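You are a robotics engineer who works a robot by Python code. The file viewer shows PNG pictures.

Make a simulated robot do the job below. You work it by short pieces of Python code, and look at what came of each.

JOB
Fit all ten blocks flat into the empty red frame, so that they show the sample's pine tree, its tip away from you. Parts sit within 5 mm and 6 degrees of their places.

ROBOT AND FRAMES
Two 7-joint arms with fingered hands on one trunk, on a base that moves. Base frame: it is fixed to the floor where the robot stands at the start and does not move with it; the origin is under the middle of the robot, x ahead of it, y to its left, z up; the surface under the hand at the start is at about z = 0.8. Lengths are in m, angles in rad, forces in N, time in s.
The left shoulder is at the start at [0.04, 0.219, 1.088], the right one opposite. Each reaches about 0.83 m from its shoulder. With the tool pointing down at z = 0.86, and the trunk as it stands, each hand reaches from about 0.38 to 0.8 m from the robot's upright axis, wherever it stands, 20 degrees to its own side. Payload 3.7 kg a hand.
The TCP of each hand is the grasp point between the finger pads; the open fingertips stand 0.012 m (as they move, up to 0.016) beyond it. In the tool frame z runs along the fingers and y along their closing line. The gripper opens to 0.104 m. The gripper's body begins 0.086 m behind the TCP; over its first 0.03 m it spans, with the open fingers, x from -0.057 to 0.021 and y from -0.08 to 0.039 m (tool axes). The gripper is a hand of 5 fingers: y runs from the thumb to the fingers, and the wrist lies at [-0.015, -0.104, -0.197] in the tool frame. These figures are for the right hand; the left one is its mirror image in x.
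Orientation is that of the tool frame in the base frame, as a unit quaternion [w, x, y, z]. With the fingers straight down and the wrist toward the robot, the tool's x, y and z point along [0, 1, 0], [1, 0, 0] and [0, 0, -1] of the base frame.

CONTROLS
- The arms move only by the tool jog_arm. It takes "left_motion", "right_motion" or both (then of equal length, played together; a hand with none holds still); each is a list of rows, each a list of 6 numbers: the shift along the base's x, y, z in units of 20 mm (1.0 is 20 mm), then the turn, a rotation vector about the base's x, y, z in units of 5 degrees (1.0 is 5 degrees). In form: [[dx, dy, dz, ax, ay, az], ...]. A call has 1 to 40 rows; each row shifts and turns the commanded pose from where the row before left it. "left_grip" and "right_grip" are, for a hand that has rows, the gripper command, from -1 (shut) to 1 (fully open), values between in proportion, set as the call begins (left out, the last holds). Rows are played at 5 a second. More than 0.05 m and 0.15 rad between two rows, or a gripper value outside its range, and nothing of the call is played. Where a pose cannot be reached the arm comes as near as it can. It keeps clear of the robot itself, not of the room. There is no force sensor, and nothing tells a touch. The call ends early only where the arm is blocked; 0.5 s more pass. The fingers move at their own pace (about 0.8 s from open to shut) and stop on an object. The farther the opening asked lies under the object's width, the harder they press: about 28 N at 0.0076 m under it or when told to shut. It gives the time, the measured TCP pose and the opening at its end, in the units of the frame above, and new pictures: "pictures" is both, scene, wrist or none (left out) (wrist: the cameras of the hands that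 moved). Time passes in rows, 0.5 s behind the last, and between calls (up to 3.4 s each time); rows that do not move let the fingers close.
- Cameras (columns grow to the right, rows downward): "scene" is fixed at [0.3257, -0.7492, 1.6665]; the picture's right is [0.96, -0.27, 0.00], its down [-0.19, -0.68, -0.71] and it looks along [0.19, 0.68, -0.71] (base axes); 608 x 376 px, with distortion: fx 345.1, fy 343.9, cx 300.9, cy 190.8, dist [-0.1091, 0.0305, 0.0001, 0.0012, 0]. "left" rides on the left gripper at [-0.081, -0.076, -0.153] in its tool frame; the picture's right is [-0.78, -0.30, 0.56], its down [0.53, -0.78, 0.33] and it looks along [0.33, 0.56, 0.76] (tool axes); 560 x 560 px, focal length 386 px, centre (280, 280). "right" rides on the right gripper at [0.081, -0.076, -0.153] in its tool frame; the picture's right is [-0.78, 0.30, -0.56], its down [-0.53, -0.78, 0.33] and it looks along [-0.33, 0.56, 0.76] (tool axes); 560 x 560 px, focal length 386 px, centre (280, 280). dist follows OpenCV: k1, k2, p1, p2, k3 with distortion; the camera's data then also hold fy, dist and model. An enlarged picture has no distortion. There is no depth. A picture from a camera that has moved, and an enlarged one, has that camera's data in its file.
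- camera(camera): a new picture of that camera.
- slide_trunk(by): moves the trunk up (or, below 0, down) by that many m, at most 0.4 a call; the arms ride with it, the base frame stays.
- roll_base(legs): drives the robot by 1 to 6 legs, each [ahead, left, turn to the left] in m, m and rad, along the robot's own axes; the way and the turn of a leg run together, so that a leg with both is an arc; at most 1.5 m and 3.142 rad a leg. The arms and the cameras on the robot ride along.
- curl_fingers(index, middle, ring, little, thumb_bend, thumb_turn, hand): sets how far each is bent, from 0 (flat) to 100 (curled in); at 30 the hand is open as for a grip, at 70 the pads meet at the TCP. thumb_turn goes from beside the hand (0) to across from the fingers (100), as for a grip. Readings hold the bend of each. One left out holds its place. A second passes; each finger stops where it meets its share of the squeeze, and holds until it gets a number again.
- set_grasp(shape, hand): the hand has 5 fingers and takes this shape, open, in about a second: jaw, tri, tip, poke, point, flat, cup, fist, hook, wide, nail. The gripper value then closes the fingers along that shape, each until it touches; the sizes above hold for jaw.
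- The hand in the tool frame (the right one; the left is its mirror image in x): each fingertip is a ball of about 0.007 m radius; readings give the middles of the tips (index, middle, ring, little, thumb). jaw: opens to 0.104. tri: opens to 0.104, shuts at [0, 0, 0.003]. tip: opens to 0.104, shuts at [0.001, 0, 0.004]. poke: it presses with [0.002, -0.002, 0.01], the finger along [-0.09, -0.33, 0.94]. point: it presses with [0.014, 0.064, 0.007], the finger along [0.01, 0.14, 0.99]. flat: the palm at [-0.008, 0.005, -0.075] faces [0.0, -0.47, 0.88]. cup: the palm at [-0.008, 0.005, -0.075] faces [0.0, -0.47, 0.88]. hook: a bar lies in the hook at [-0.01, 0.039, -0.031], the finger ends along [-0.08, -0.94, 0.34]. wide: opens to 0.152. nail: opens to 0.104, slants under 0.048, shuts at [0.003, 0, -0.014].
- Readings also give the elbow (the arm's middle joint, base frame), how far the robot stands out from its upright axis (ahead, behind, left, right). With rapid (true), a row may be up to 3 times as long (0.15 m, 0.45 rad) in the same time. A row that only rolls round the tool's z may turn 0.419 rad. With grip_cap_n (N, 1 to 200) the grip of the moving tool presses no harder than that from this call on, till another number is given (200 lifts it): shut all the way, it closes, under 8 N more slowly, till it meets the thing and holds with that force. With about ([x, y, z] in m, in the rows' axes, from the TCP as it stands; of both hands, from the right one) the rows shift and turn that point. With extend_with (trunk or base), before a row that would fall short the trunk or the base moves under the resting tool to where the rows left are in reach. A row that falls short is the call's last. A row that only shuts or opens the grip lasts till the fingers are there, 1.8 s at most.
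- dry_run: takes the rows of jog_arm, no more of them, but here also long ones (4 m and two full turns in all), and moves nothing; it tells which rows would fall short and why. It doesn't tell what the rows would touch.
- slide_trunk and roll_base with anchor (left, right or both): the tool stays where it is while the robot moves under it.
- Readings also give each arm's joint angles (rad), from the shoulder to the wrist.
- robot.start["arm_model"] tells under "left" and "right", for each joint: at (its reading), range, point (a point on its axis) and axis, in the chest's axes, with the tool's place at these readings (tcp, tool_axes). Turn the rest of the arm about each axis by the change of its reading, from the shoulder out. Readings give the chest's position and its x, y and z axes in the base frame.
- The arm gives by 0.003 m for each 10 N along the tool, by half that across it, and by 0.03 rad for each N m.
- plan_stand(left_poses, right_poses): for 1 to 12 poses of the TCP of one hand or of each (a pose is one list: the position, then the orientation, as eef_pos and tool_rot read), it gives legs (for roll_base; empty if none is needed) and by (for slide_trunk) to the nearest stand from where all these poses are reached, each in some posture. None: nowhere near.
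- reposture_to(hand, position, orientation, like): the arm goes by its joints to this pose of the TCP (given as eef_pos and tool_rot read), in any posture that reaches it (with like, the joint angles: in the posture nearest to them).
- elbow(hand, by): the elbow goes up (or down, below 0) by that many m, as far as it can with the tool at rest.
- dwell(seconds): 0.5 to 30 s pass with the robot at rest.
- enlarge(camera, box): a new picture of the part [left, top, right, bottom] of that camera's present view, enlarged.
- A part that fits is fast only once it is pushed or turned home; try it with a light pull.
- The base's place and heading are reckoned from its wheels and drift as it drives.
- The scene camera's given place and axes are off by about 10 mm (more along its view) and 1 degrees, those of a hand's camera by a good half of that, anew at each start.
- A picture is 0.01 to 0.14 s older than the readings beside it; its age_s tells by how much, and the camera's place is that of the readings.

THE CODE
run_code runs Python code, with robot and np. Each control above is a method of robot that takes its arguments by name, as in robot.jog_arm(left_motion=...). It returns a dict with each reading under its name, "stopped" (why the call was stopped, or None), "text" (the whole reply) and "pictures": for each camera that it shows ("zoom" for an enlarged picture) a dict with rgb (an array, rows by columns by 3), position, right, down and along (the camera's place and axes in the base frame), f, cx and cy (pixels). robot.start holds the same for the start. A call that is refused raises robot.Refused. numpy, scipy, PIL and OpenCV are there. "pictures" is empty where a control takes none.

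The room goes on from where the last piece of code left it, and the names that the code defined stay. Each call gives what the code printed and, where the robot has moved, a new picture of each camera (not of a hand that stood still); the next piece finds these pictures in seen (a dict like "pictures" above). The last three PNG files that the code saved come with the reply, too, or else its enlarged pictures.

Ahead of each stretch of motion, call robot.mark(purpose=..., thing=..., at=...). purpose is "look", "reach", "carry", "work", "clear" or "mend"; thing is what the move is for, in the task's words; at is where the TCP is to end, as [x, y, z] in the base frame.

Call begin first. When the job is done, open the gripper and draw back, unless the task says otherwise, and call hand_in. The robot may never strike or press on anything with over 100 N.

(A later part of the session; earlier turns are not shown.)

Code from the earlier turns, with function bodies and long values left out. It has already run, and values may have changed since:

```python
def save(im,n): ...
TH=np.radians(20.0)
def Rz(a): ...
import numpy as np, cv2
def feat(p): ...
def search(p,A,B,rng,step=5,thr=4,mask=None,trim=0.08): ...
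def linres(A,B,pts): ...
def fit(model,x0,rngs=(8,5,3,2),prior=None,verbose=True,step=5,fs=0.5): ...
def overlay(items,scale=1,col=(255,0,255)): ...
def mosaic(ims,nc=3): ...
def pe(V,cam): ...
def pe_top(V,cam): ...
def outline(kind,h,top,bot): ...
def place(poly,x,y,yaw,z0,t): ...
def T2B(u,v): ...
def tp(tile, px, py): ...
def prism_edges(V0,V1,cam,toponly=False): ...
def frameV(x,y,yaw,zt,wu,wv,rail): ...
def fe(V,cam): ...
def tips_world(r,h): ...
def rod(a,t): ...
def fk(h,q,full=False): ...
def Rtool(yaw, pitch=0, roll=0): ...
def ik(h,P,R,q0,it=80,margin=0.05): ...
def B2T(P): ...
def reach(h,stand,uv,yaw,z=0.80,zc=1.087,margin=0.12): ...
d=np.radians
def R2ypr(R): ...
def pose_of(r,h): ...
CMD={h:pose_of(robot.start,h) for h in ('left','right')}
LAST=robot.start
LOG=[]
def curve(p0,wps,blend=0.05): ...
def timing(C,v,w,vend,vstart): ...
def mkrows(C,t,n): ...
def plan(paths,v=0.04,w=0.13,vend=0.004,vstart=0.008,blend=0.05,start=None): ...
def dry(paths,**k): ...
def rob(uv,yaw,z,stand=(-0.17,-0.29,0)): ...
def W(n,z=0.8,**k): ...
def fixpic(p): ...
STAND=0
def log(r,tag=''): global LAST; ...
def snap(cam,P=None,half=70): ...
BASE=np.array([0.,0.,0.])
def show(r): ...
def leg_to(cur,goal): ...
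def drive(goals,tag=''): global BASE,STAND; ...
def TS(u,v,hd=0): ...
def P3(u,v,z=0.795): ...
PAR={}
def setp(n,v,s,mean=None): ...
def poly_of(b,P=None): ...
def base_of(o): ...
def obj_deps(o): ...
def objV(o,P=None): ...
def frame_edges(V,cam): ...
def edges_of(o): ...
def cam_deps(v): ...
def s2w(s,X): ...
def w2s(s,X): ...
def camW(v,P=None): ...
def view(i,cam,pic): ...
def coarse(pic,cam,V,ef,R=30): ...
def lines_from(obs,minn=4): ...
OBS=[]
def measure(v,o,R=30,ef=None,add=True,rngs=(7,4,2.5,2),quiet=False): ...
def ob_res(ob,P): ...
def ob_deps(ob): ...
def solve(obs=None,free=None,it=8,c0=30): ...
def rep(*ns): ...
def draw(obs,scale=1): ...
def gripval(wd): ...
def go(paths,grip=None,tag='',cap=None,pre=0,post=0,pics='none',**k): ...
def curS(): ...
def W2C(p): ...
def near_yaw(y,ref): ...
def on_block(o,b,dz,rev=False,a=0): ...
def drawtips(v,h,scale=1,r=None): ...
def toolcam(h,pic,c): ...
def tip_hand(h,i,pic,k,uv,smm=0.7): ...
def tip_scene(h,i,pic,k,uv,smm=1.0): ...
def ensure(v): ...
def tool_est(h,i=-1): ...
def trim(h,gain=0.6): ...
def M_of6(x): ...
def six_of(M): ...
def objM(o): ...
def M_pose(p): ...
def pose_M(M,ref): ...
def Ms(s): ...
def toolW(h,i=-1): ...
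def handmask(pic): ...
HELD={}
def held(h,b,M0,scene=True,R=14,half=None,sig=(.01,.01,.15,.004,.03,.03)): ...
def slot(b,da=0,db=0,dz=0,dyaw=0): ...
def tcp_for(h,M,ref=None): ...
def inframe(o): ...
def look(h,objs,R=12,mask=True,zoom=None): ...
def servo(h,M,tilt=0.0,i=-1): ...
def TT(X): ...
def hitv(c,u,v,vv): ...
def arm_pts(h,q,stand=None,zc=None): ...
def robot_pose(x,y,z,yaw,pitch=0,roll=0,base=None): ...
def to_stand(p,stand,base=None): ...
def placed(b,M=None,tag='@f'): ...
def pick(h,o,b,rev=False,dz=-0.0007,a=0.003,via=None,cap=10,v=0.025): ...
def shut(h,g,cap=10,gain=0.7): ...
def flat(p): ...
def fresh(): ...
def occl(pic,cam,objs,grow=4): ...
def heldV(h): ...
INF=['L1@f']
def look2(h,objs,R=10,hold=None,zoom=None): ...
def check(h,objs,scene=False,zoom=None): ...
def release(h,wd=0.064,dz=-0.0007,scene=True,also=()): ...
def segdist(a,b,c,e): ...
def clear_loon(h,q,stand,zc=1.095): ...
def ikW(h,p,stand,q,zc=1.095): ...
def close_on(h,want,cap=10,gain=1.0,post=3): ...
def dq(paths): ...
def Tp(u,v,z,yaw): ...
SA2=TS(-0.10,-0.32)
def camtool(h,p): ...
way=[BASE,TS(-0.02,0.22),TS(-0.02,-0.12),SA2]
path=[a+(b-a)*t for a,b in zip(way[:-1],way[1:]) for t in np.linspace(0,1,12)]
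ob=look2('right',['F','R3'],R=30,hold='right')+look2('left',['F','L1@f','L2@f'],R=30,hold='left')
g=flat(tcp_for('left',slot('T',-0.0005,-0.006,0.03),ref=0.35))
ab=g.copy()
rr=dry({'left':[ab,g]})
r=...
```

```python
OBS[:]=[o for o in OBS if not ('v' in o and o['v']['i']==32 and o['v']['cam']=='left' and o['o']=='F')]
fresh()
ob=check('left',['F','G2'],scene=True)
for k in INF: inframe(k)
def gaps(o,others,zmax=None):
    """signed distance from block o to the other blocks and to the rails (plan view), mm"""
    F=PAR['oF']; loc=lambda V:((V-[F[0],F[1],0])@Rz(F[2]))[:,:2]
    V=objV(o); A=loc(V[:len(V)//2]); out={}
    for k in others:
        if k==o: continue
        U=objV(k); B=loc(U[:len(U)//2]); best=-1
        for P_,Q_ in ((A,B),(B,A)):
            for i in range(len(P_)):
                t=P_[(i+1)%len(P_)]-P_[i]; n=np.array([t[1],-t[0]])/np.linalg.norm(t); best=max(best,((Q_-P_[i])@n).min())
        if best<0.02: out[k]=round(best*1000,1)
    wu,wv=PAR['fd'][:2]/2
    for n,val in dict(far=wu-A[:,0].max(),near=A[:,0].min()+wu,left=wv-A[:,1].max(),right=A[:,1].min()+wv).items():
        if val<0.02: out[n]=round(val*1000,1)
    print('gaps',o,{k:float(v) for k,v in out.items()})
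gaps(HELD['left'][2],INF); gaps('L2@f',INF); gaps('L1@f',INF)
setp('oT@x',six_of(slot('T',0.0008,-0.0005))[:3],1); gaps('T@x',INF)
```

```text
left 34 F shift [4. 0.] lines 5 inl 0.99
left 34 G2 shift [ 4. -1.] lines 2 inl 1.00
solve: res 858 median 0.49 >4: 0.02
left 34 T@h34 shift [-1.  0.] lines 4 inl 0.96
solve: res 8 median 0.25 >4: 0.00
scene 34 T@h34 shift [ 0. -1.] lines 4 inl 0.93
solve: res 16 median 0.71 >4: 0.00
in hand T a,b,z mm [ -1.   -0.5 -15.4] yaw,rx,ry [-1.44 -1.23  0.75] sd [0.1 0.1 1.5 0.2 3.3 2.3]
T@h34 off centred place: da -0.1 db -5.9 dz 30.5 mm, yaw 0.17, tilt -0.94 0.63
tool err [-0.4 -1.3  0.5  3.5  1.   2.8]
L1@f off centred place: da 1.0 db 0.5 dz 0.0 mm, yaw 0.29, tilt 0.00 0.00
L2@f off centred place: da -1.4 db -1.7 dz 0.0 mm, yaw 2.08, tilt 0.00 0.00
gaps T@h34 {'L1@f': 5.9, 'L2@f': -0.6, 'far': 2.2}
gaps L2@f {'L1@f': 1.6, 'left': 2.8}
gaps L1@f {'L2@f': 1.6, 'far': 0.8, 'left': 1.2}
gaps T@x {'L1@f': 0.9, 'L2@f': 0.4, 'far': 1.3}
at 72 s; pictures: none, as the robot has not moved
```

```python
w1=servo('left',slot('T',0.0022,-0.004,0.0135),0.5); w2=servo('left',slot('T',0.0008,-0.0006,0.0127),0.5)
r=go({'left':[w1,w2]},tag='lower T',v=0.008,vend=0.002,vstart=0.004,blend=0.002,post=1)
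ob=check('left',['F'],scene=True); gaps(HELD['left'][2],INF)
```

```text
lower T 4 rows
t 73.5 stopped None base [-0.0034, -0.3493, 0.34] chest z 1.0874
  left [ 0.4425 -0.1389  0.8377] [21.9  0.3  0.8] err mm [-0.8 -0.1  0.3] deg [-0.07 -0.01  0.3 ] w 0.0397 elbow [0.189, 0.0841, 1.0057] q [1.27, 0.47, -1.4, 1.94, 0.68, -1.62, 1.42]
  right [ 0.4781 -0.4148  1.0852] [1.392e+02 1.000e-01 3.000e-01] err mm [-0.1 -1.4 -0.3] deg [ 0.01 -0.16  0.12] w 0.0426 elbow [0.3827, -0.6768, 1.1772] q [1.96, 0.82, -1.55, 1.36, 2.45, -1.82, -1.3]
left 35 F shift [1. 3.] lines 5 inl 1.00
solve: res 884 median 0.50 >4: 0.02
left 35 T@h35 shift [0. 0.] lines 4 inl 0.99
solve: res 8 median 0.32 >4: 0.00
scene 35 T@h35 shift [0. 0.] lines 4 inl 0.93
solve: res 16 median 0.69 >4: 0.00
in hand T a,b,z mm [ -0.9  -0.5 -15.5] yaw,rx,ry [-1.36 -0.62  0.89] sd [0.1 0.1 1.5 0.2 3.3 2.2]
T@h35 off centred place: da 0.7 db 0.5 dz 12.6 mm, yaw -0.31, tilt 0.04 0.61
tool err [-1.2  0.1  0.2 -2.6 -1.1  4.6]
gaps T@h35 {'L1@f': -0.1, 'L2@f': 0.4, 'far': 1.4}
at 74 s; pictures: scene, left
```

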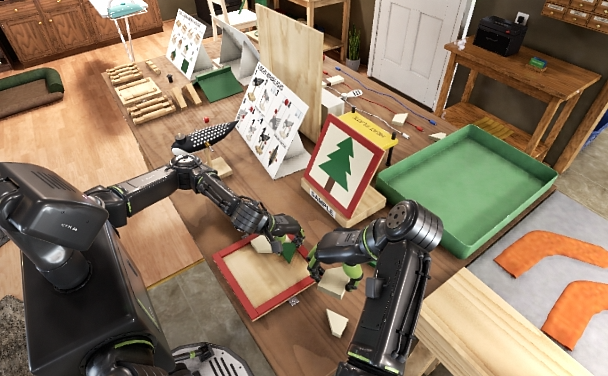

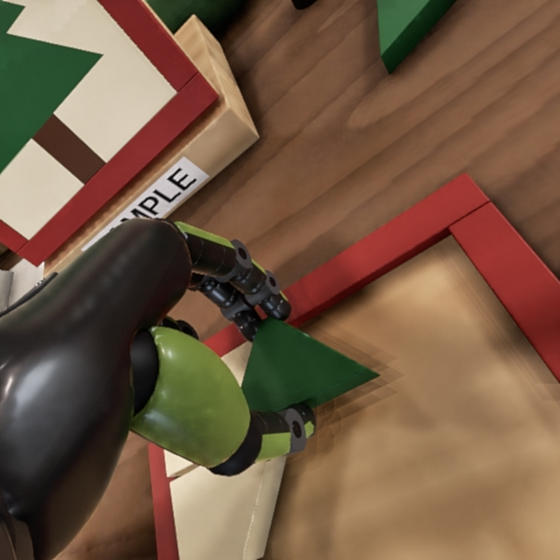

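```python
robot.mark(purpose='clear',thing='green triangle at the tip',at=[float(x) for x in CMD['left'][:3]+[0,0,0.05]])
ob=release('left',wd=0.066,dz=-0.0004)
z=snap('scene',objV('T@f').mean(0),32); save(z['rgb'],'c2.png')
gaps('T@f',INF)
```

```text
release T 1 rows
t 75.2 stopped None base [-0.0034, -0.3493, 0.34] chest z 1.0874
  left [ 0.443  -0.1385  0.8377] [21.9  0.3  0.8] err mm [-0.3  0.3  0.7] deg [-0.07 -0.01  0.3 ] w 0.0664 elbow [0.189, 0.0841, 1.0057] q [1.27, 0.47, -1.4, 1.94, 0.68, -1.62, 1.41]
  right [ 0.4782 -0.4148  1.0852] [1.392e+02 1.000e-01 3.000e-01] err mm [-0.  -1.4 -0.3] deg [ 0.01 -0.16  0.12] w 0.0426 elbow [0.3827, -0.6768, 1.1772] q [1.96, 0.82, -1.55, 1.36, 2.45, -1.82, -1.3]
left 36 F shift [1. 0.] lines 5 inl 1.00
left 36 T@f shift [ 5. -1.] lines 3 inl 0.97
solve: res 916 median 0.49 >4: 0.02
L1@f off centred place: da 1.0 db 0.5 dz 0.0 mm, yaw 0.28, tilt 0.00 0.00
L2@f off centred place: da -1.4 db -1.7 dz 0.0 mm, yaw 2.07, tilt 0.00 0.00
T@f off centred place: da 2.5 db -0.0 dz 0.0 mm, yaw -0.50, tilt 0.00 0.00
gaps T@f {'L1@f': -1.0, 'L2@f': 2.3, 'far': -0.4}
at 75 s; pictures: scene, left, c1.png, c2.png
```

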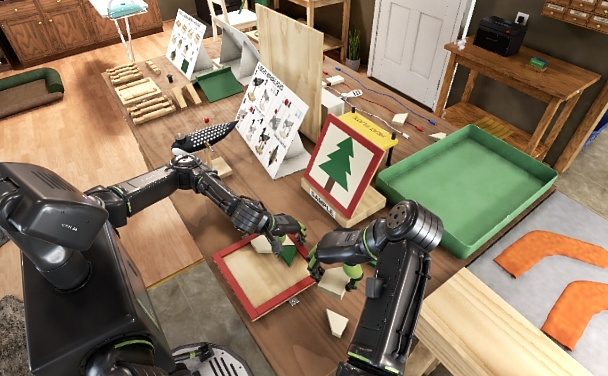

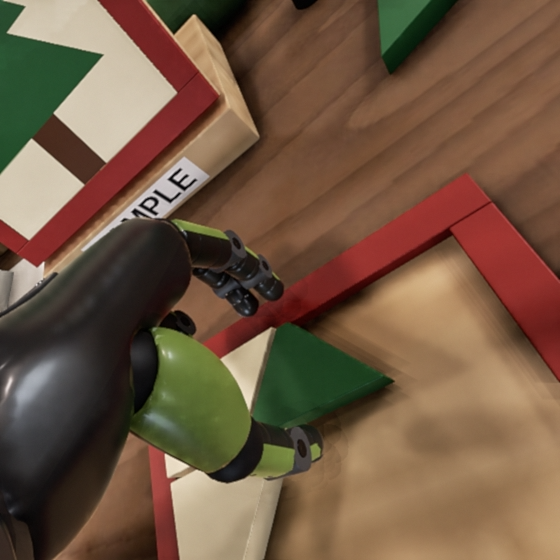

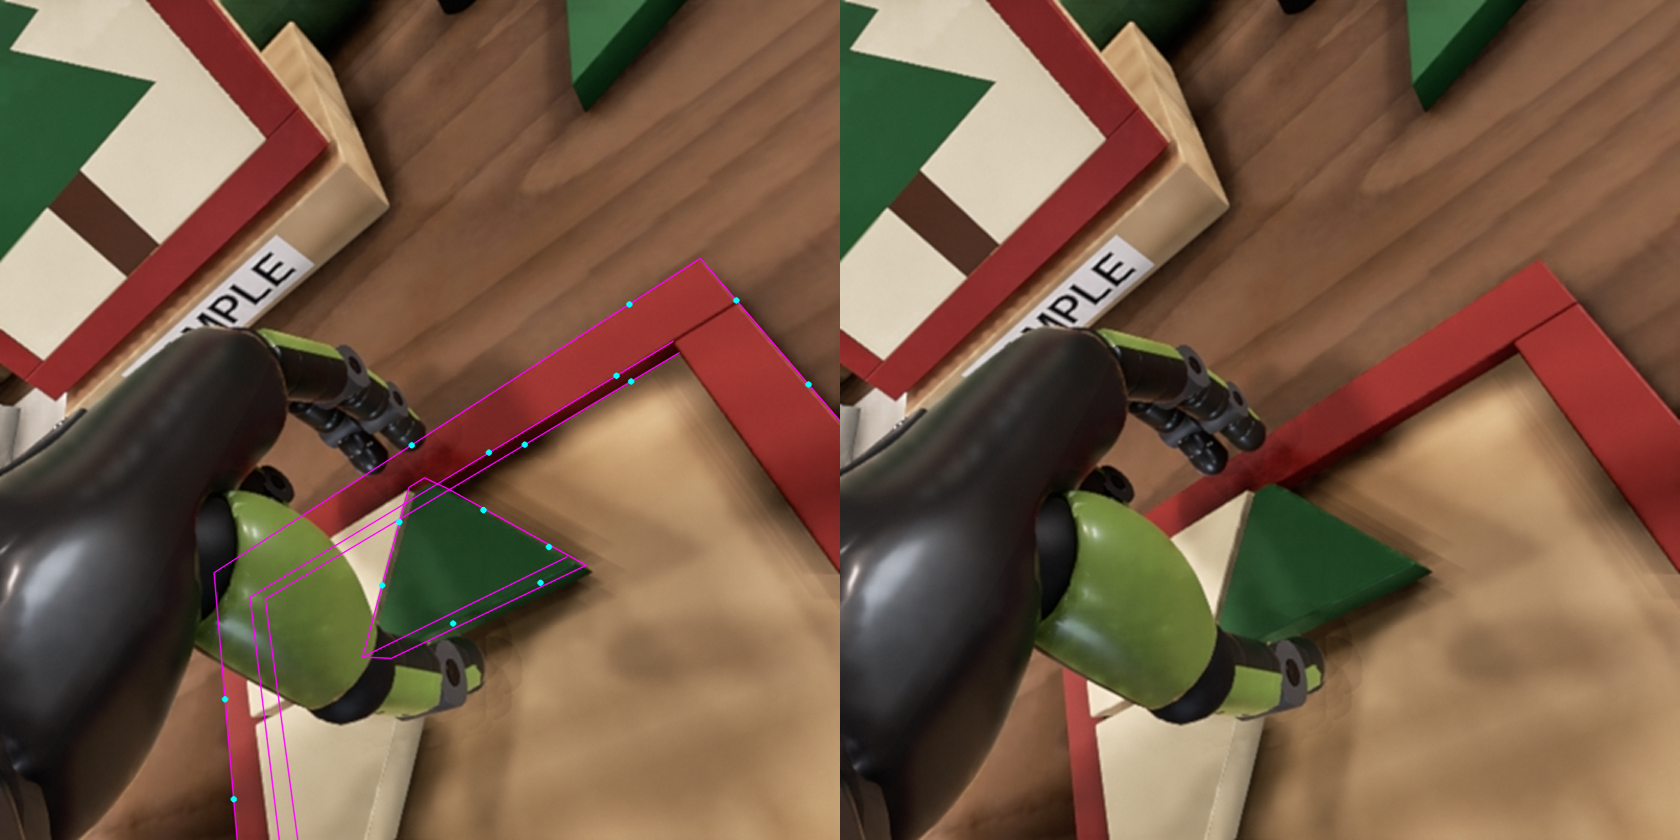

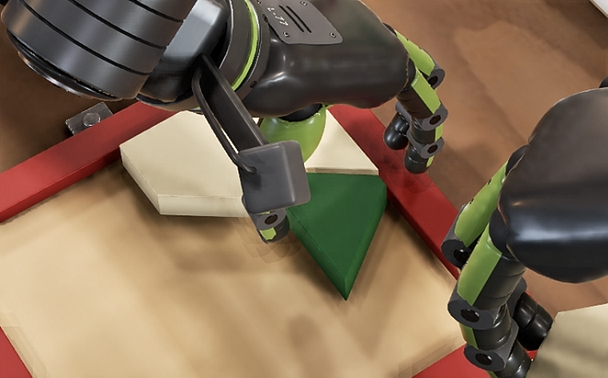

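```python
OBS[:]=[o for o in OBS if not ('v' in o and o['o']=='T@f')]
def railV():
    V=objV('F'); out=[]
    for i in range(4):
        j=(i+1)%4; out.append(V[[i,j,4+j,4+i,8+i,8+j,12+j,12+i]])
    return out
from scipy.spatial import ConvexHull
def hidden(P,c,hulls):
    """is the sight line from c to the points P cut by a hull"""
    out=np.zeros(len(P),bool)
    for E in hulls:
        D=P-c; den=D@E[:,:3].T; num=-(E[:,:3]@c+E[:,3]+0.0003)
        with np.errstate(divide='ignore',invalid='ignore'): t=num/den
        t0=np.where(den<0,t,-np.inf).max(1); t1=np.where(den>0,t,np.inf).min(1)
        out|=(t0<t1)&(t0<1)
    return out
def pe_occ(o,extra=()):
    hulls=[ConvexHull(V).equations for V in [objV(k) for k in INF if base_of(k)!=base_of(o)]+railV()+list(extra)]
    def ef(V,cam):
        n=len(V)//2; V0=objV(o); E=[]
        for a,b in pe(V0,cam)+pe_top(V0,cam):
            if (a,b) in E: continue
            P=V0[a]+(V0[b]-V0[a])*np.linspace(0.1,0.9,9)[:,None]
            if hidden(P,cam['position'],hulls).mean()<0.5: E.append((a,b))
        # a top edge next to a grazing visible face is too near the bottom edge
        keep=pe(V0,cam); return [e for e in E if e in keep or (e[0]-n,e[1]-n) not in E]
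    return ef
def look2(h,objs,R=10,hold=None,zoom=None,rngs=(7,4,2.5,2)):
    pic=snap(h) if zoom is None else snap(h,*zoom)
    handmask(pic); v=view(-1,h,pic); cam=camW(v); m0=pic['mask'].copy()
    if hold: m0|=occl(pic,cam,[heldV(hold)])
    out=[]
    for o in objs:
        pic['mask']=m0|occl(pic,cam,[objV(k) for k in INF],2) if o=='F' else m0
        out.append(measure(v,o,R=R,ef=pe_occ(o) if '@f' in o else None,rngs=rngs))
    pic['mask']=m0
    return out
setp('oT@f',six_of(slot('T',0.0005,-0.0015))[:3],[.02,.02,.2])
ob=look2('left',['T@f'],R=6)+look2('scene',['T@f'],R=5,zoom=(objV('T@f').mean(0),32))
solve(it=4,c0=6); inframe('T@f'); gaps('T@f',INF)
save(mosaic(draw(ob,1.3)),'c1.png')
trim('right'); trim('left')
held('right','R2',toolW('right')@HELD['right'][1] if snap('right') else None,scene=False)
g=flat(tcp_for('right',slot('R2',-0.003,0.001,0.024),ref=d(200))); ab=g.copy(); ab[2]+=0.06
up=flat(CMD['left']); up[2]+=0.07; lpark=robot_pose(0.48,0.22,1.09,-15)
paths={'left':[up,lpark],'right':[ab,g]}
rr=dry(paths)
if 'every row' in rr['text']:
    robot.mark(purpose='carry',thing='cream block for the right of the second row',at=[float(g[0]),float(g[1]),0.827])
    r=go(paths,tag='over R2')
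```

```text
left 36 T@f shift [0. 2.] lines 4 inl 0.96
scene 36 T@f shift [-1.  0.] lines 6 inl 0.92
solve: res 930 median 0.50 >4: 0.02
T@f off centred place: da -0.2 db -1.5 dz 0.0 mm, yaw -1.12, tilt 0.00 0.00
gaps T@f {'L1@f': 1.3, 'L2@f': -0.2, 'far': 2.2}
trim right [-0.  -1.4 -0.3] [ 0.01 -0.16  0.12]
trim left [-0.3  0.1  0.6] [-0.08 -0.05  0.25]
right 36 R2@h36 shift [ 2. -2.] lines 7 inl 0.97
solve: res 14 median 0.94 >4: 0.00
solve: res 14 median 0.94 >4: 0.00
in hand R2 a,b,z mm [ -1.2  23.5 -16.5] yaw,rx,ry [178.72   0.23  -2.12] sd [0.  0.1 1.4 0.2 1.8 2.2]
14 rows: every row is in reach
left fingertips at the last pose, as now bent (base frame): [[0.416, 0.013, 1.086], [0.414, 0.031, 1.086], [0.366, 0.043, 1.146], [0.364, 0.055, 1.152], [0.334, 0.015, 1.087]]
right fingertips at the last pose, as now bent (base frame): [[0.394, -0.246, 0.847], [0.387, -0.229, 0.847], [0.412, -0.202, 0.916], [0.407, -0.191, 0.922], [0.445, -0.216, 0.848]]
over R2 14 rows
t 79.2 stopped None base [-0.0034, -0.3493, 0.34] chest z 1.0918
  left [0.3751 0.0164 1.09  ] [ 4.6 -0.1 -0.2] err mm [-0.7 -1.8  0. ] deg [ 0.14 -0.09 -0.24] w 0.0664 elbow [0.0812, 0.1673, 1.117] q [1.62, 0.91, -0.94, 1.89, 1.39, -1.7, 0.65]
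  right [ 0.4162 -0.2271  0.8502] [-1.582e+02 -1.000e-01  1.000e-01] err mm [-1.5  1.4  0. ] deg [-0.24 -0.06  0.09] w 0.043 elbow [0.4144, -0.4551, 1.0802] q [1.53, 0.13, -1.66, 1.11, 2.11, -1.84, -2.15]
at 79 s; pictures: scene, right, left, c1.png
```

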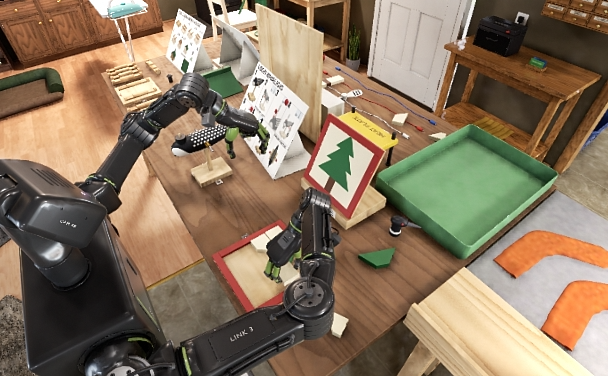

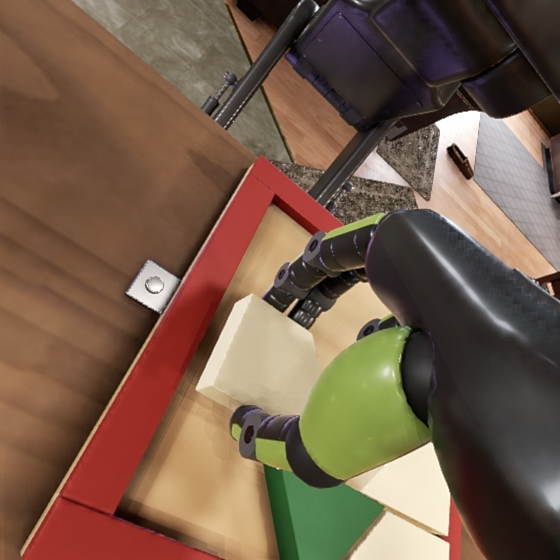

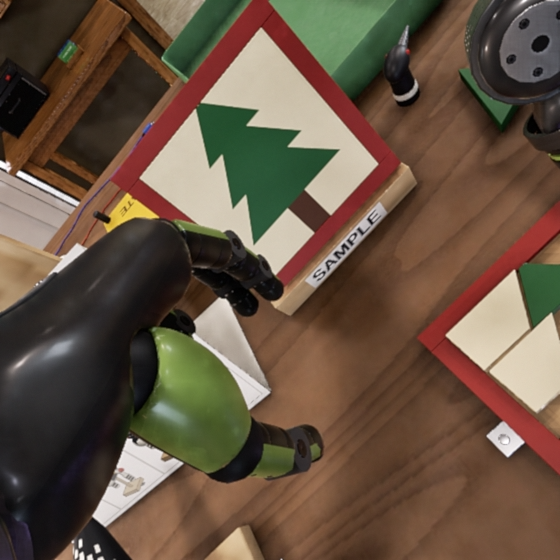

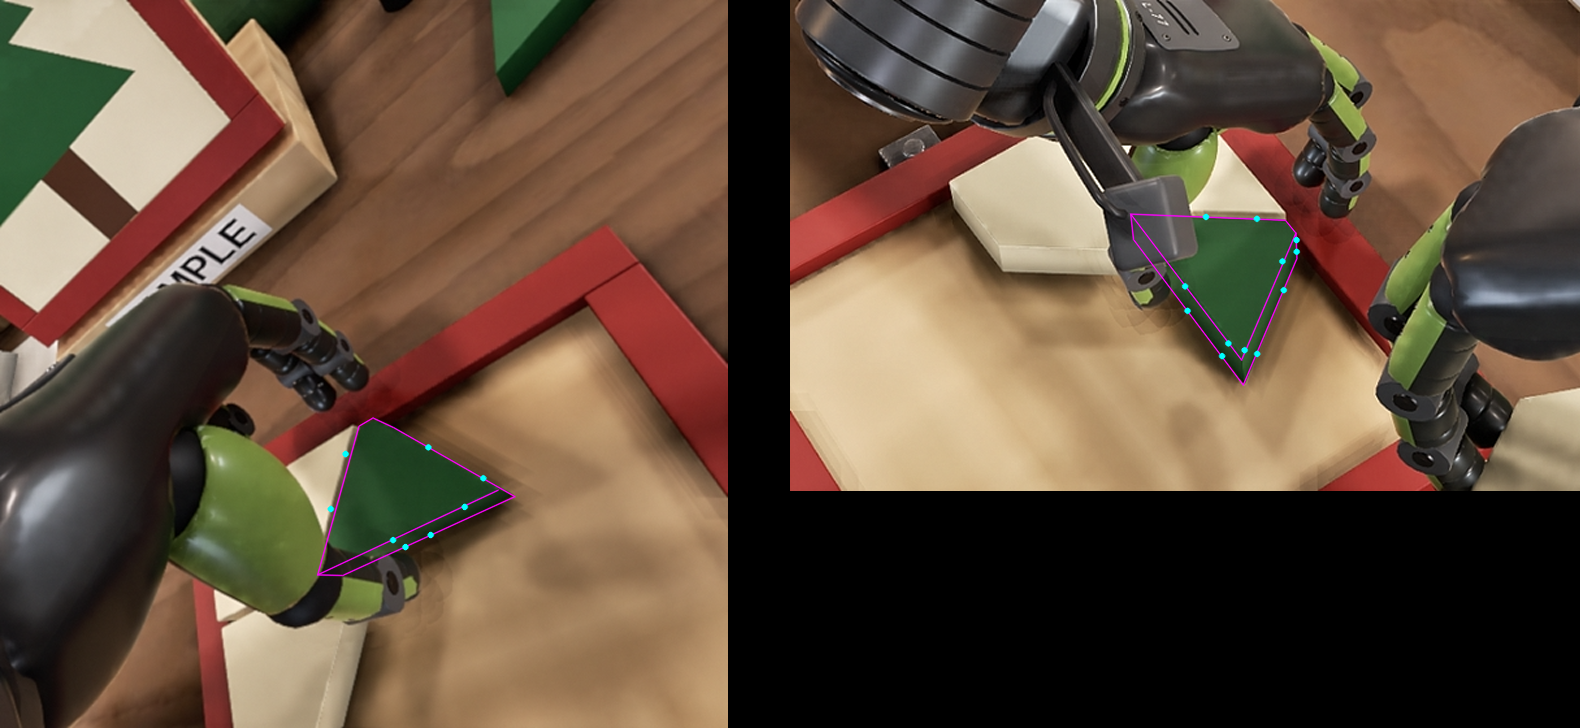

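```python
fresh()
ob=look2('left',['L1@f','L2@f','T@f'],R=6)
ob=check('right',['F','T@f','L1@f','L2@f'])
for k in INF: inframe(k)
gaps(HELD['right'][2],INF)
setp('oR2@x',six_of(slot('R2',-0.001,-0.001))[:3],1); gaps('R2@x',INF)
```

```text
left 38 L1@f shift [ 1. -4.] lines 4 inl 1.00
left 38 L2@f shift [ 1. -4.] lines 3 inl 1.00
left 38 T@f shift [-1. -3.] lines 3 inl 0.96
right 38 F shift [1. 2.] lines 5 inl 0.99
right 38 T@f shift [1. 2.] lines 4 inl 1.00
right 38 L1@f shift [1. 4.] lines 2 inl 1.00
right 38 L2@f shift [0. 2.] lines 4 inl 0.93
solve: res 994 median 0.53 >4: 0.03
right 38 R2@h38 shift [0. 0.] lines 6 inl 0.90
solve: res 12 median 0.57 >4: 0.17
solve: res 12 median 0.57 >4: 0.17
in hand R2 a,b,z mm [ -1.3  23.9 -15.4] yaw,rx,ry [179.87  -2.28   0.24] sd [0.1 0.1 1.8 0.2 2.5 2.2]
R2@h38 off centred place: da -3.4 db 1.2 dz 24.0 mm, yaw 0.95, tilt -2.26 0.36
tool err [-0.8  1.1 -0.  -5.4  0.   0. ]
L1@f off centred place: da 1.1 db 0.5 dz 0.0 mm, yaw 0.21, tilt 0.00 0.00
L2@f off centred place: da -1.3 db -1.9 dz 0.0 mm, yaw 1.81, tilt 0.00 0.00
T@f off centred place: da -0.3 db -1.4 dz 0.0 mm, yaw -0.88, tilt 0.00 0.00
gaps R2@h38 {'T@f': 2.9, 'right': 2.7}
gaps R2@x {'T@f': 0.1, 'right': 0.9}
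at 79 s; pictures: c1.png
```

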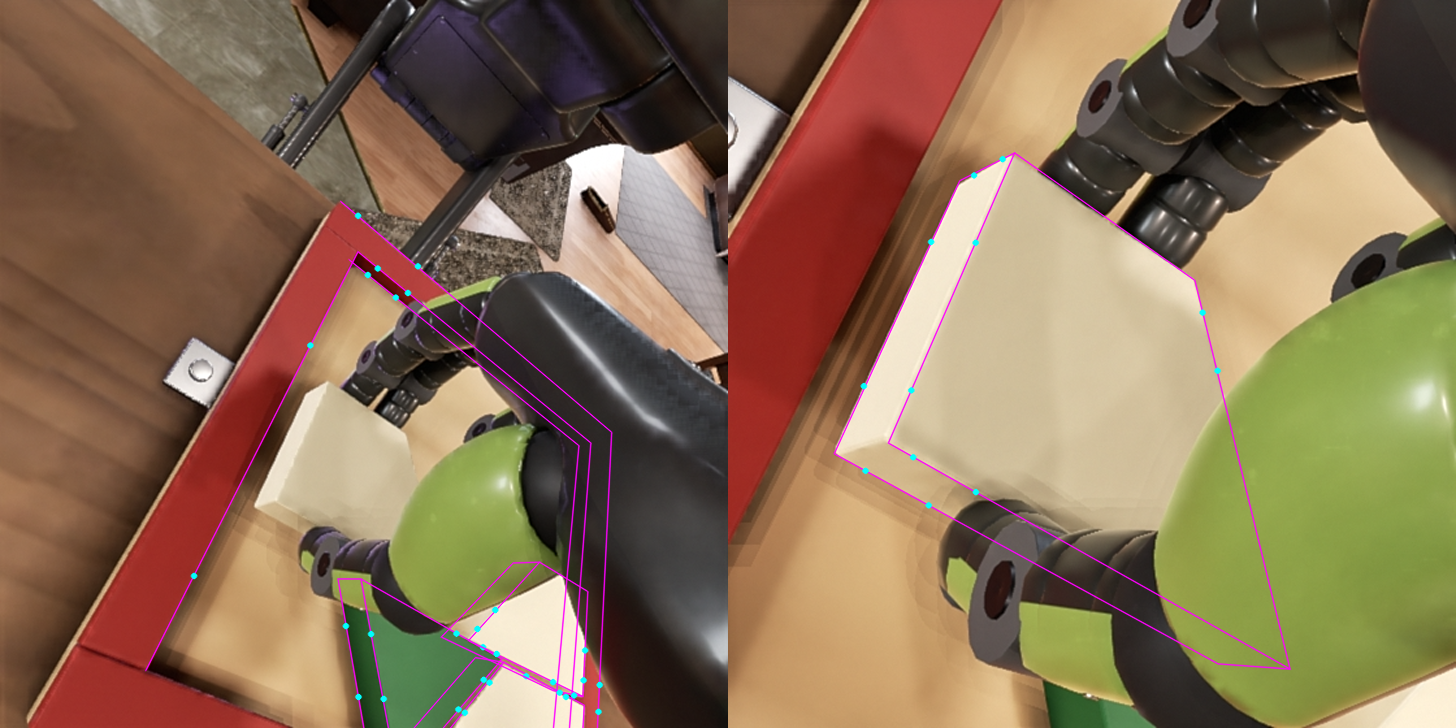

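```python
w1=servo('right',slot('R2',-0.003,0.0007,0.004,d(0.3)),0.0); w2=servo('right',slot('R2',-0.001,-0.0009,0.0008,d(0.3)),0.0)
r=go({'right':[w1,w2]},tag='lower R2',v=0.009,vend=0.002,vstart=0.004,blend=0.002,post=1)
ob=check('right',['F','T@f']); gaps(HELD['right'][2],INF)
```

```text
lower R2 4 rows
t 80.3 stopped None base [-0.0034, -0.3493, 0.34] chest z 1.0918
  left [0.3751 0.0164 1.09  ] [ 4.6 -0.1 -0.2] err mm [-0.7 -1.8  0. ] deg [ 0.14 -0.09 -0.24] w 0.0664 elbow [0.0812, 0.1673, 1.117] q [1.62, 0.91, -0.94, 1.89, 1.39, -1.7, 0.65]
  right [ 0.4195 -0.2291  0.826 ] [-1.588e+02  1.000e-01  1.000e-01] err mm [-0.9  0.6 -1. ] deg [-0.16  0.09  0.06] w 0.043 elbow [0.4136, -0.4569, 1.0631] q [1.49, 0.12, -1.67, 1.08, 2.08, -1.82, -2.17]
right 39 F shift [1. 1.] lines 4 inl 0.99
right 39 T@f shift [1. 0.] lines 4 inl 1.00
solve: res 1022 median 0.52 >4: 0.03
right 39 R2@h39 shift [0. 0.] lines 5 inl 0.89
solve: res 10 median 0.35 >4: 0.00
solve: res 10 median 0.35 >4: 0.00
in hand R2 a,b,z mm [ -0.5  22.1 -18.5] yaw,rx,ry [ 1.7961e+02 -2.8000e-01  4.0000e-02] sd [0.1 0.1 1.7 0.2 2.2 2.2]
R2@h39 off centred place: da -1.7 db 1.3 dz -0.8 mm, yaw 0.10, tilt -0.33 0.30
tool err [-0.7  1.  -0.3 -2.5  3.   0.8]
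gaps R2@h39 {'T@f': 0.9, 'right': 3.2}
at 80 s; pictures: scene, right, c1.png
```

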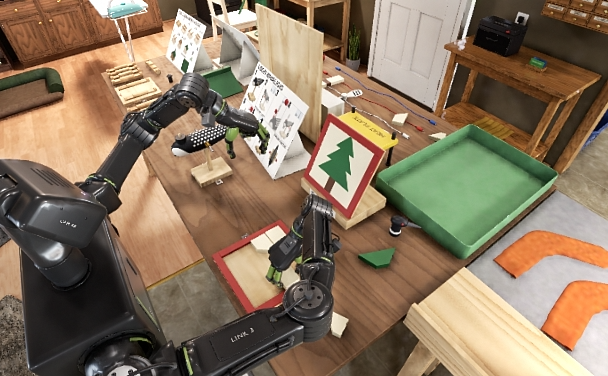

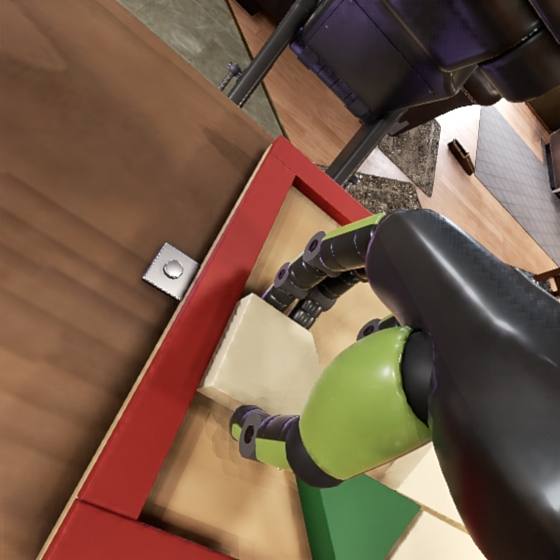

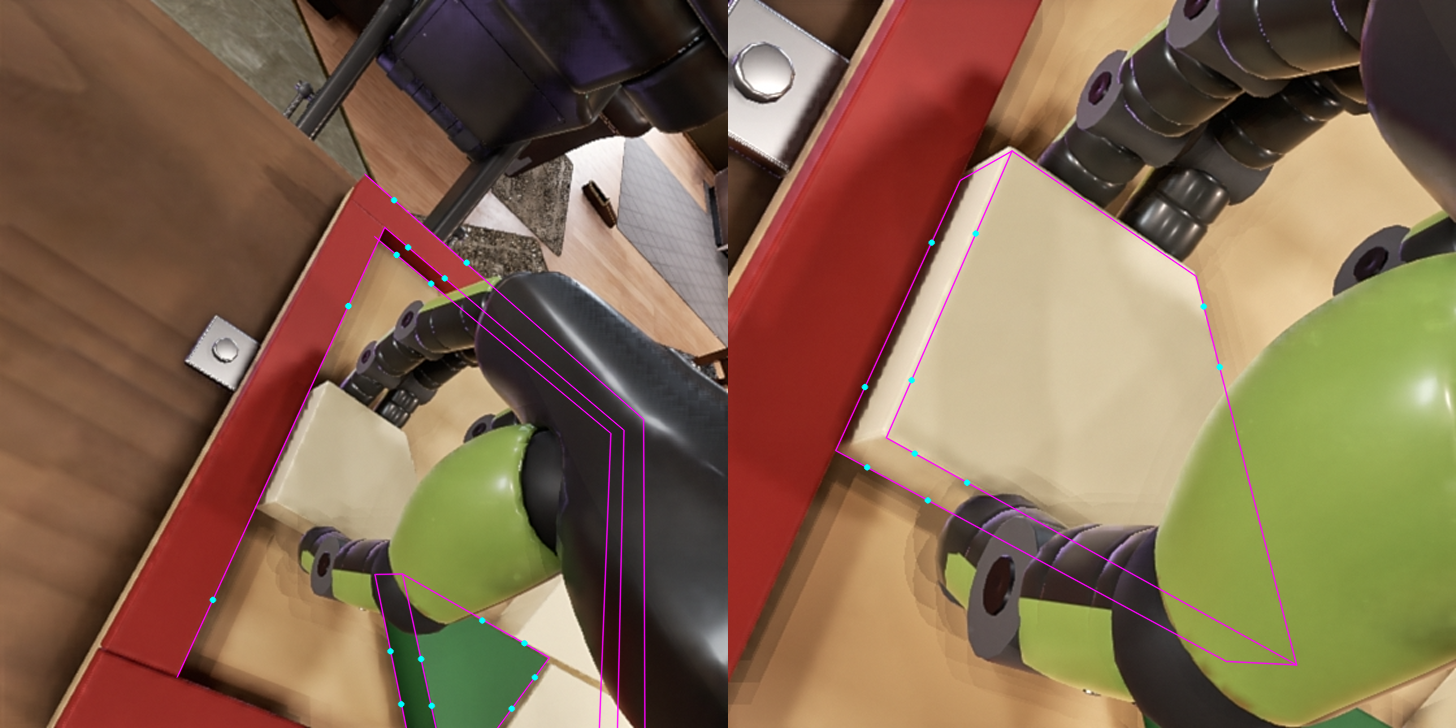

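```python
PAR['o'+HELD['right'][2]][:]=six_of(slot('R2',-0.001,-0.0006))
robot.mark(purpose='clear',thing='cream block at the right of the second row',at=[float(x) for x in CMD['right'][:3]+[0,0,0.05]])
ob=release('right',wd=0.068,dz=0.0,also=['T@f']); gaps('R2@f',INF)
print(B2T(s2w(curS(),np.r_[BASE[:2],0])))
trim('right')
gG=W2C(on_block('G2',0,0.06,rev=True)); gG[3]=near_yaw(gG[3],1.5); print(gG)
up=flat(CMD['right']); up[2]+=0.065
gd=gG.copy(); gd[2]-=0.061
print(dq({'right':[up,gG,gd,gd]}))
```

```text
release R2 1 rows
t 82.0 stopped None base [-0.0034, -0.3493, 0.34] chest z 1.0918
  left [0.375  0.0165 1.09  ] [ 4.6 -0.1 -0.2] err mm [-0.8 -1.7  0. ] deg [ 0.14 -0.09 -0.24] w 0.0664 elbow [0.0812, 0.1673, 1.117] q [1.62, 0.91, -0.94, 1.89, 1.39, -1.7, 0.65]
  right [ 0.4193 -0.2289  0.8264] [-1.588e+02  1.000e-01  1.000e-01] err mm [-1.1  0.8 -0.6] deg [-0.16  0.09  0.06] w 0.0682 elbow [0.4136, -0.4569, 1.0631] q [1.49, 0.12, -1.67, 1.08, 2.08, -1.82, -2.17]
right 40 F shift [1. 1.] lines 4 inl 0.99
right 40 T@f shift [1. 1.] lines 4 inl 1.00
right 40 R2@f shift [-3. -2.] lines 4 inl 0.93
solve: res 1056 median 0.51 >4: 0.03
L1@f off centred place: da 1.1 db 0.4 dz 0.0 mm, yaw 0.19, tilt 0.00 0.00
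L2@f off centred place: da -1.3 db -1.9 dz 0.0 mm, yaw 1.82, tilt 0.00 0.00
T@f off centred place: da -0.3 db -1.4 dz 0.0 mm, yaw -0.55, tilt 0.00 0.00
R2@f off centred place: da -1.0 db -2.8 dz 0.0 mm, yaw 0.18, tilt 0.00 0.00
gaps R2@f {'T@f': 0.4, 'right': -1.0}
[-0.13214292 -0.33017583  0.        ]
trim right [-1.   1.2  0.1] [-0.14  0.16  0.05]
[ 0.69600699 -0.23023656  0.87870327  1.53232477  0.          0.        ]
right hand would fall short: row 27, 29, 31, 33, 35, 37 (row 27: the arm is stretched; short by 0.01 m and 0.052 rad; no clear posture reaches the last pose from here; it does with the base 0.1 m ahead and 0.0 to the left; it does with the tool turned by [0.349, -0.384, 0.0] rad about the base axes;
at 82 s; pictures: scene, right, c1.png
```

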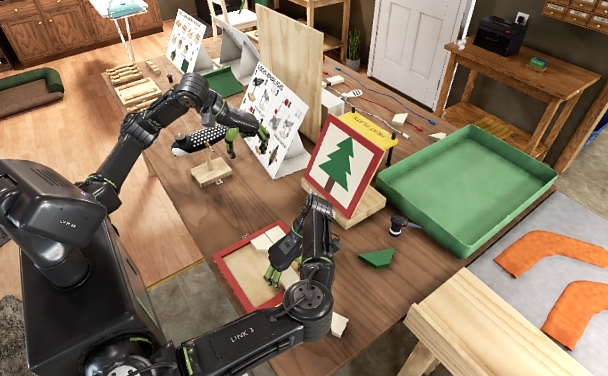

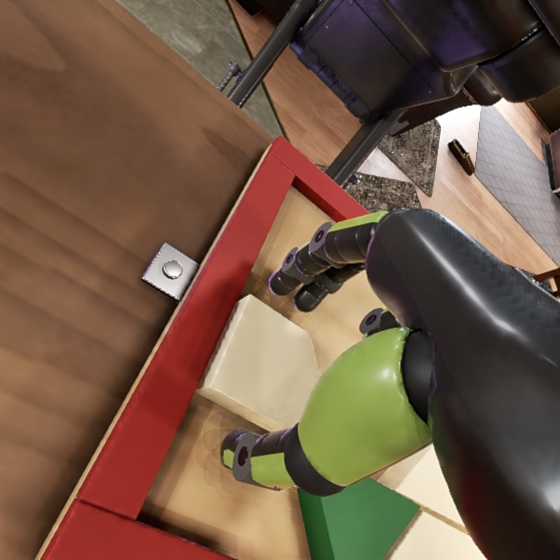

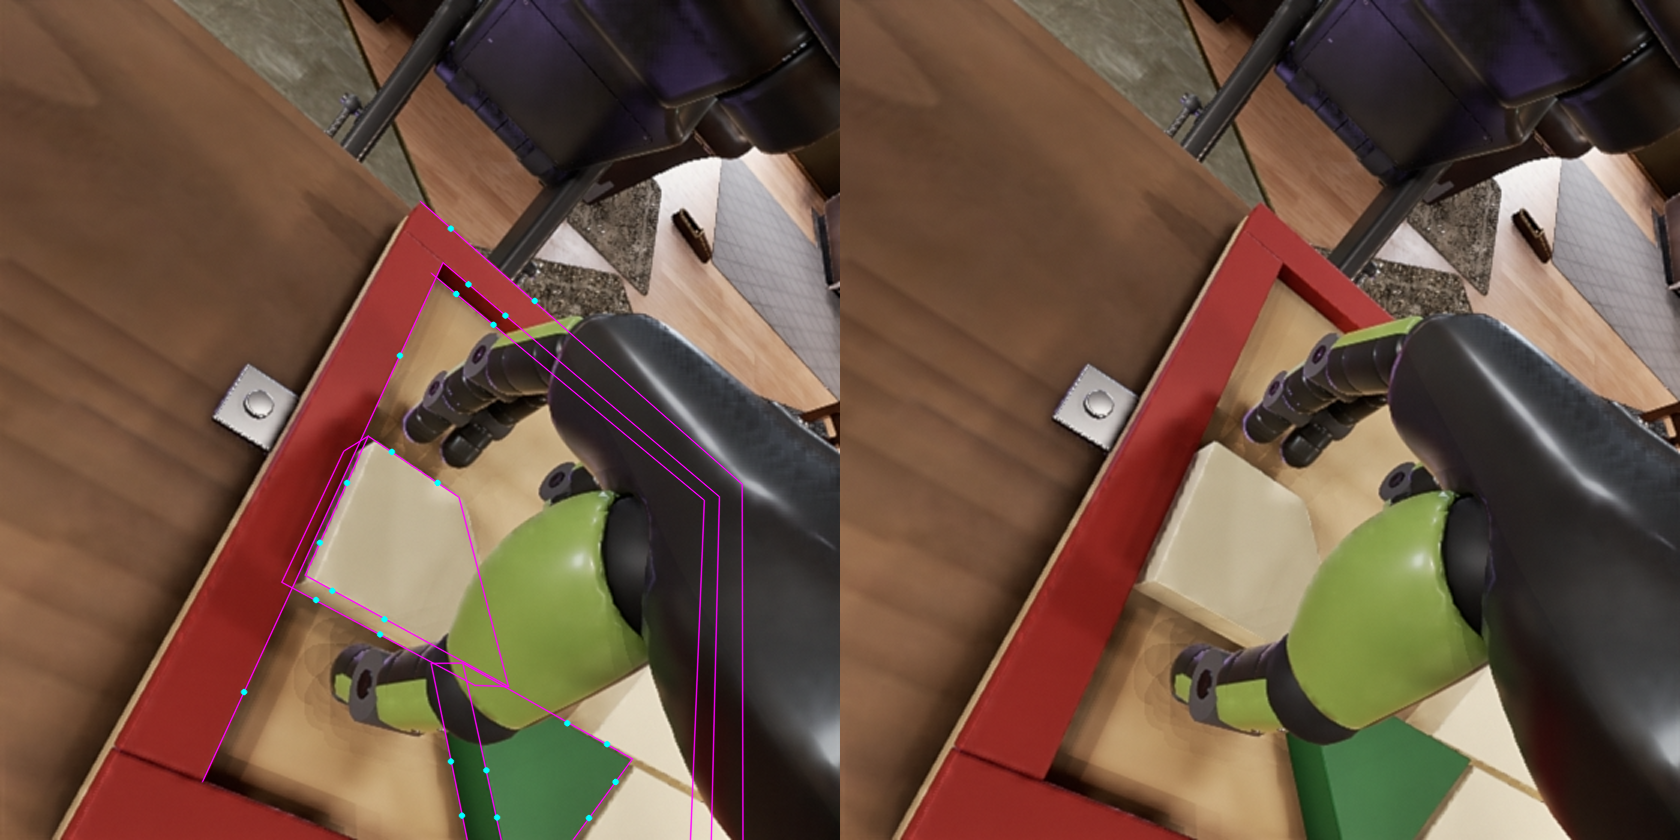

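```python
OBS[:]=[o for o in OBS if not ('v' in o and o['o']=='R2@f')]
setp('oR2@f',six_of(slot('R2',-0.001,-0.0006))[:3],[.02,.02,.2])
def WS(u,v,hd=0):
    """stand given in true table axes -> odometry frame"""
    s=curS(); p=TS(u,v,hd); return np.r_[w2s(s,np.r_[p[:2],0])[:2],p[2]-s[2]]
for su,sv,sh in [(-0.09,-0.32,0),(-0.08,-0.29,0),(-0.07,-0.27,0)]:
    Sx=WS(su,sv,sh); f=lambda *a: to_stand(W2C(Tp(*a)),Sx)
    print(su,sv,dq({'right':[up,f(0.564,-0.469,0.88,67),f(0.564,-0.469,0.817,67),f(0.564,-0.469,0.87,67),f(0.295,-0.294,0.87,180),f(0.295,-0.294,0.835,180),f(0.31,-0.294,0.835,180),f(0.31,-0.294,0.835,180)]}))
    print(clear_loon('left',LAST['left_joint angles'],TS(su,sv,sh)))
```

```text
-0.09 -0.32 every row is in reach right 
([np.float64(0.069), np.float64(0.074), np.float64(0.198), np.float64(0.353)], array([0.16, 0.14, 1.12]))
-0.08 -0.29 every row is in reach right 
([np.float64(0.056), np.float64(0.061), np.float64(0.177), np.float64(0.332)], array([0.17, 0.17, 1.12]))
-0.07 -0.27 every row is in reach right 
([np.float64(0.049), np.float64(0.054), np.float64(0.165), np.float64(0.319)], array([0.18, 0.19, 1.12]))
at 82 s; pictures: scene
```

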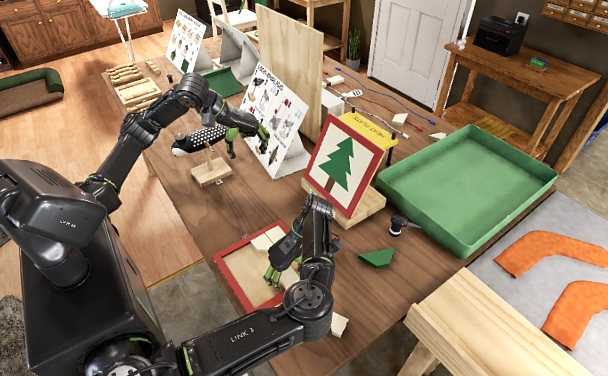

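```python
SG=WS(-0.08,-0.30)
robot.mark(purpose='reach',thing='green trapezoid for the middle tier',at=[float(gG[0]),float(gG[1]),0.818])
r=go({'right':[up,to_stand(gG,SG)]},grip={'right':0.074},tag='pre G2')
r=drive([SG],'stand G'); print(r['chest axes'][2])
```

```text
pre G2 21 rows
t 87.0 stopped None base [-0.0034, -0.3493, 0.34] chest z 1.0905
  left [0.3746 0.0176 1.0886] [ 4.6 -0.1 -0.2] err mm [-1.2 -0.6 -1.4] deg [ 0.14 -0.09 -0.24] w 0.0664 elbow [0.08, 0.1719, 1.1161] q [1.64, 0.91, -0.96, 1.89, 1.4, -1.69, 0.65]
  right [ 0.6589 -0.2927  0.8806] [86.3 -0.2 -0.1] err mm [-0.7  0.3  1.9] deg [-0.08 -0.23 -0.12] w 0.0736 elbow [0.4236, -0.567, 1.0934] q [1.58, 0.49, -1.66, 0.84, 2.15, -1.1, -0.96]
goal [ 0.0346 -0.3025  0.3642]
t 88.6 stopped None base [0.0348, -0.2994, 0.362] chest z 1.0896
  left [0.4034 0.0728 1.0883] [ 6.  -0.1 -0.2] err mm [-2.4 -3.5 -1.7] deg [ 0.26 -0.09 -0.24] w 0.0664 elbow [0.1061, 0.2145, 1.1176] q [1.64, 0.91, -0.96, 1.89, 1.4, -1.69, 0.65]
  right [ 0.6959 -0.2304  0.8796] [87.9 -0.2 -0. ] err mm [-0.5 -1.9  0.9] deg [ 0.27 -0.23 -0.  ] w 0.0736 elbow [0.4693, -0.5156, 1.0919] q [1.59, 0.49, -1.66, 0.84, 2.15, -1.1, -0.96]
[0.0026, 0.0018, 1.0]
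at 89 s; pictures: scene, right, left
```

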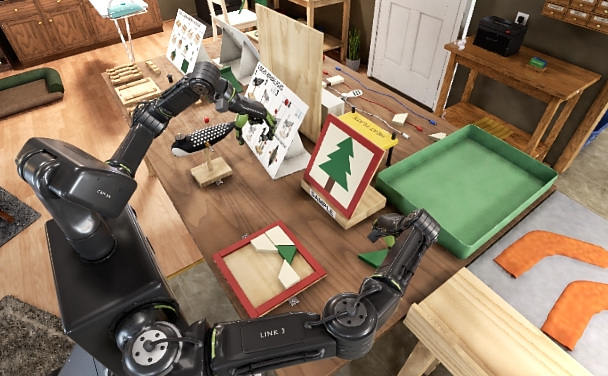

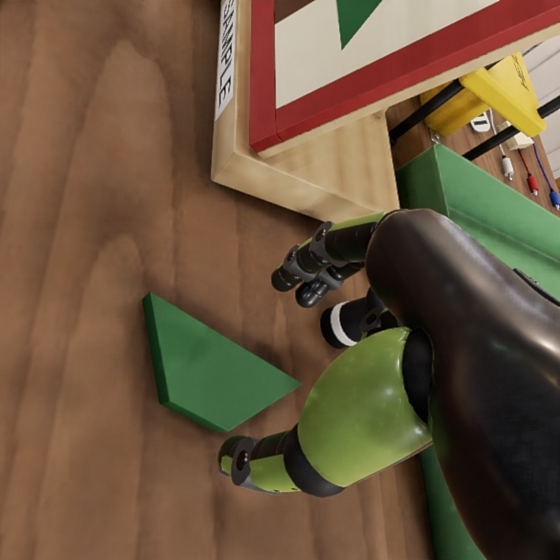

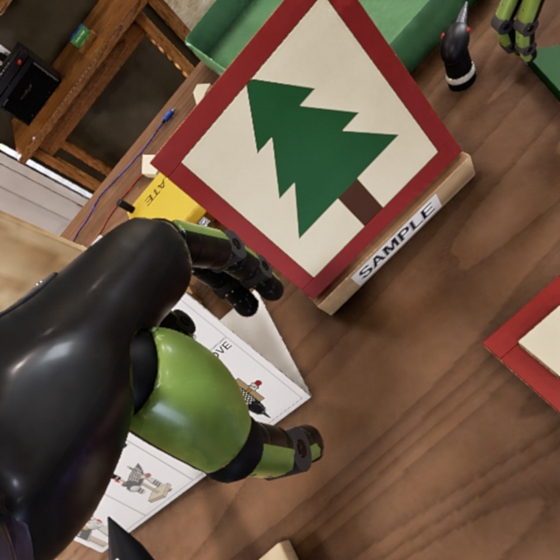

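```python
def resync():
    fresh()
    for h in CMD: snap(h); CMD[h]=tool_est(h)
    LOG[-1]['cmd']={h:CMD[h].copy() for h in CMD}
resync()
ob=look2('right',['G2'],R=15)+look2('left',['F','L1@f','L2@f'],R=8)
solve(it=5,c0=10)
fc=np.r_[PAR['oF'][:2],0.82]
ob+=look2('scene',['F']+INF,R=3,zoom=(fc,45),rngs=(3,2.5,2))
solve(it=5,c0=10)
for k in INF: inframe(k)
save(mosaic(draw(ob,1.1)),'c1.png')
```

```text
right 43 G2 shift [-1.  0.] lines 6 inl 1.00
left 43 F shift [-7.  8.] lines 1 inl 1.00
left 43 L1@f shift [ 2. -1.] lines 2 inl 1.00
no edges L2@f
solve: res 1066 median 0.52 >4: 0.03
scene 43 F shift [0. 0.] lines 11 inl 0.98
scene 43 L1@f shift [1. 0.] lines 4 inl 0.99
scene 43 L2@f shift [0. 0.] lines 6 inl 0.92
scene 43 T@f shift [ 0. -1.] lines 4 inl 0.97
scene 43 R2@f shift [-1.  0.] lines 5 inl 0.99
solve: res 1126 median 0.52 >4: 0.03
L1@f off centred place: da 1.3 db 0.5 dz 0.0 mm, yaw 0.10, tilt 0.00 0.00
L2@f off centred place: da -1.1 db -1.8 dz 0.0 mm, yaw 1.63, tilt 0.00 0.00
T@f off centred place: da -0.2 db -1.5 dz 0.0 mm, yaw -0.58, tilt 0.00 0.00
R2@f off centred place: da -1.3 db -0.3 dz 0.0 mm, yaw 0.39, tilt 0.00 0.00
at 89 s; pictures: none, as the robot has not moved
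```

```python
OBS[:]=[o for o in OBS if not ('v' in o and o['v']['i']==43 and o['v']['cam']=='left' and o['o']=='F')]
solve(it=4,c0=5)
g=pick('right','G2',0,rev=True,a=0.002)
ob=look2('right',['G2']); solve(it=4,c0=5)
r=close_on('right',W2C(on_block('G2',0,-0.0007,rev=True,a=-0.002)))
ob+=held('right','G2',objM('G2'),scene=False,sig=(.01,.01,.15,.002,.012,.012))
save(mosaic(draw(ob)),'c1.png')
```

```text
solve: res 1124 median 0.52 >4: 0.03
trim right [0. 0. 0.] [0. 0. 0.]
down G2 5 rows
t 90.0 stopped None base [0.0347, -0.2996, 0.362] chest z 1.0884
  left [0.4048 0.072  1.089 ] [ 6.  -0.  -0.2] err mm [ 0.9 -0.2  0.4] deg [0.01 0.02 0.08] w 0.0664 elbow [0.1061, 0.2145, 1.1176] q [1.64, 0.91, -0.96, 1.89, 1.4, -1.69, 0.65]
  right [ 0.6953 -0.2285  0.8166] [87.8 -0.2 -0. ] err mm [-1.   0.1 -1.4] deg [-0.16 -0.23 -0.  ] w 0.0736 elbow [0.4692, -0.5038, 1.0578] q [1.46, 0.46, -1.63, 0.79, 2.12, -1.03, -1.03]
off grasp pose mm [-1.1 -0.3 -0.4]
right 44 G2 shift [-1. -3.] lines 5 inl 1.00
solve: res 1134 median 0.52 >4: 0.03
tool minus wanted (a,b,z) mm [-1.4  0.4  0.7] [ 0.03 -0.16 -0.06]
close 1 rows
t 91.2 stopped None base [0.0347, -0.2996, 0.362] chest z 1.0884
  left [0.4049 0.0721 1.089 ] [ 6.  -0.  -0.2] err mm [ 1.  -0.1  0.4] deg [0.01 0.02 0.08] w 0.0664 elbow [0.1061, 0.2145, 1.1176] q [1.64, 0.91, -0.96, 1.89, 1.4, -1.69, 0.65]
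  right [ 0.6963 -0.2278  0.8175] [87.8 -0.2 -0. ] err mm [-0.4 -0.6  0.2] deg [-0.13 -0.23 -0.  ] w 0.0473 elbow [0.467, -0.504, 1.059] q [1.46, 0.46, -1.63, 0.78, 2.12, -1.03, -1.03]
[[0.0088, 0.0306, 0.0046], [-0.0084, 0.03, 0.0041], [-0.0246, -0.008, -0.055], [-0.0355, -0.0076, -0.0617], [0.0002, -0.0322, 0.0033]] [52.0, 52.0, 95.0, 96.0, 51.0, 100.0]
right 45 G2@h45 shift [1. 1.] lines 4 inl 0.89
solve: res 8 median 0.98 >4: 0.00
solve: res 8 median 0.98 >4: 0.00
in hand G2 a,b,z mm [  0.   -0.2 -17.7] yaw,rx,ry [179.5    0.37  -0.23] sd [0.1 0.3 3.3 0.5 5.  6.6]
at 91 s; pictures: scene, right, c1.png
```

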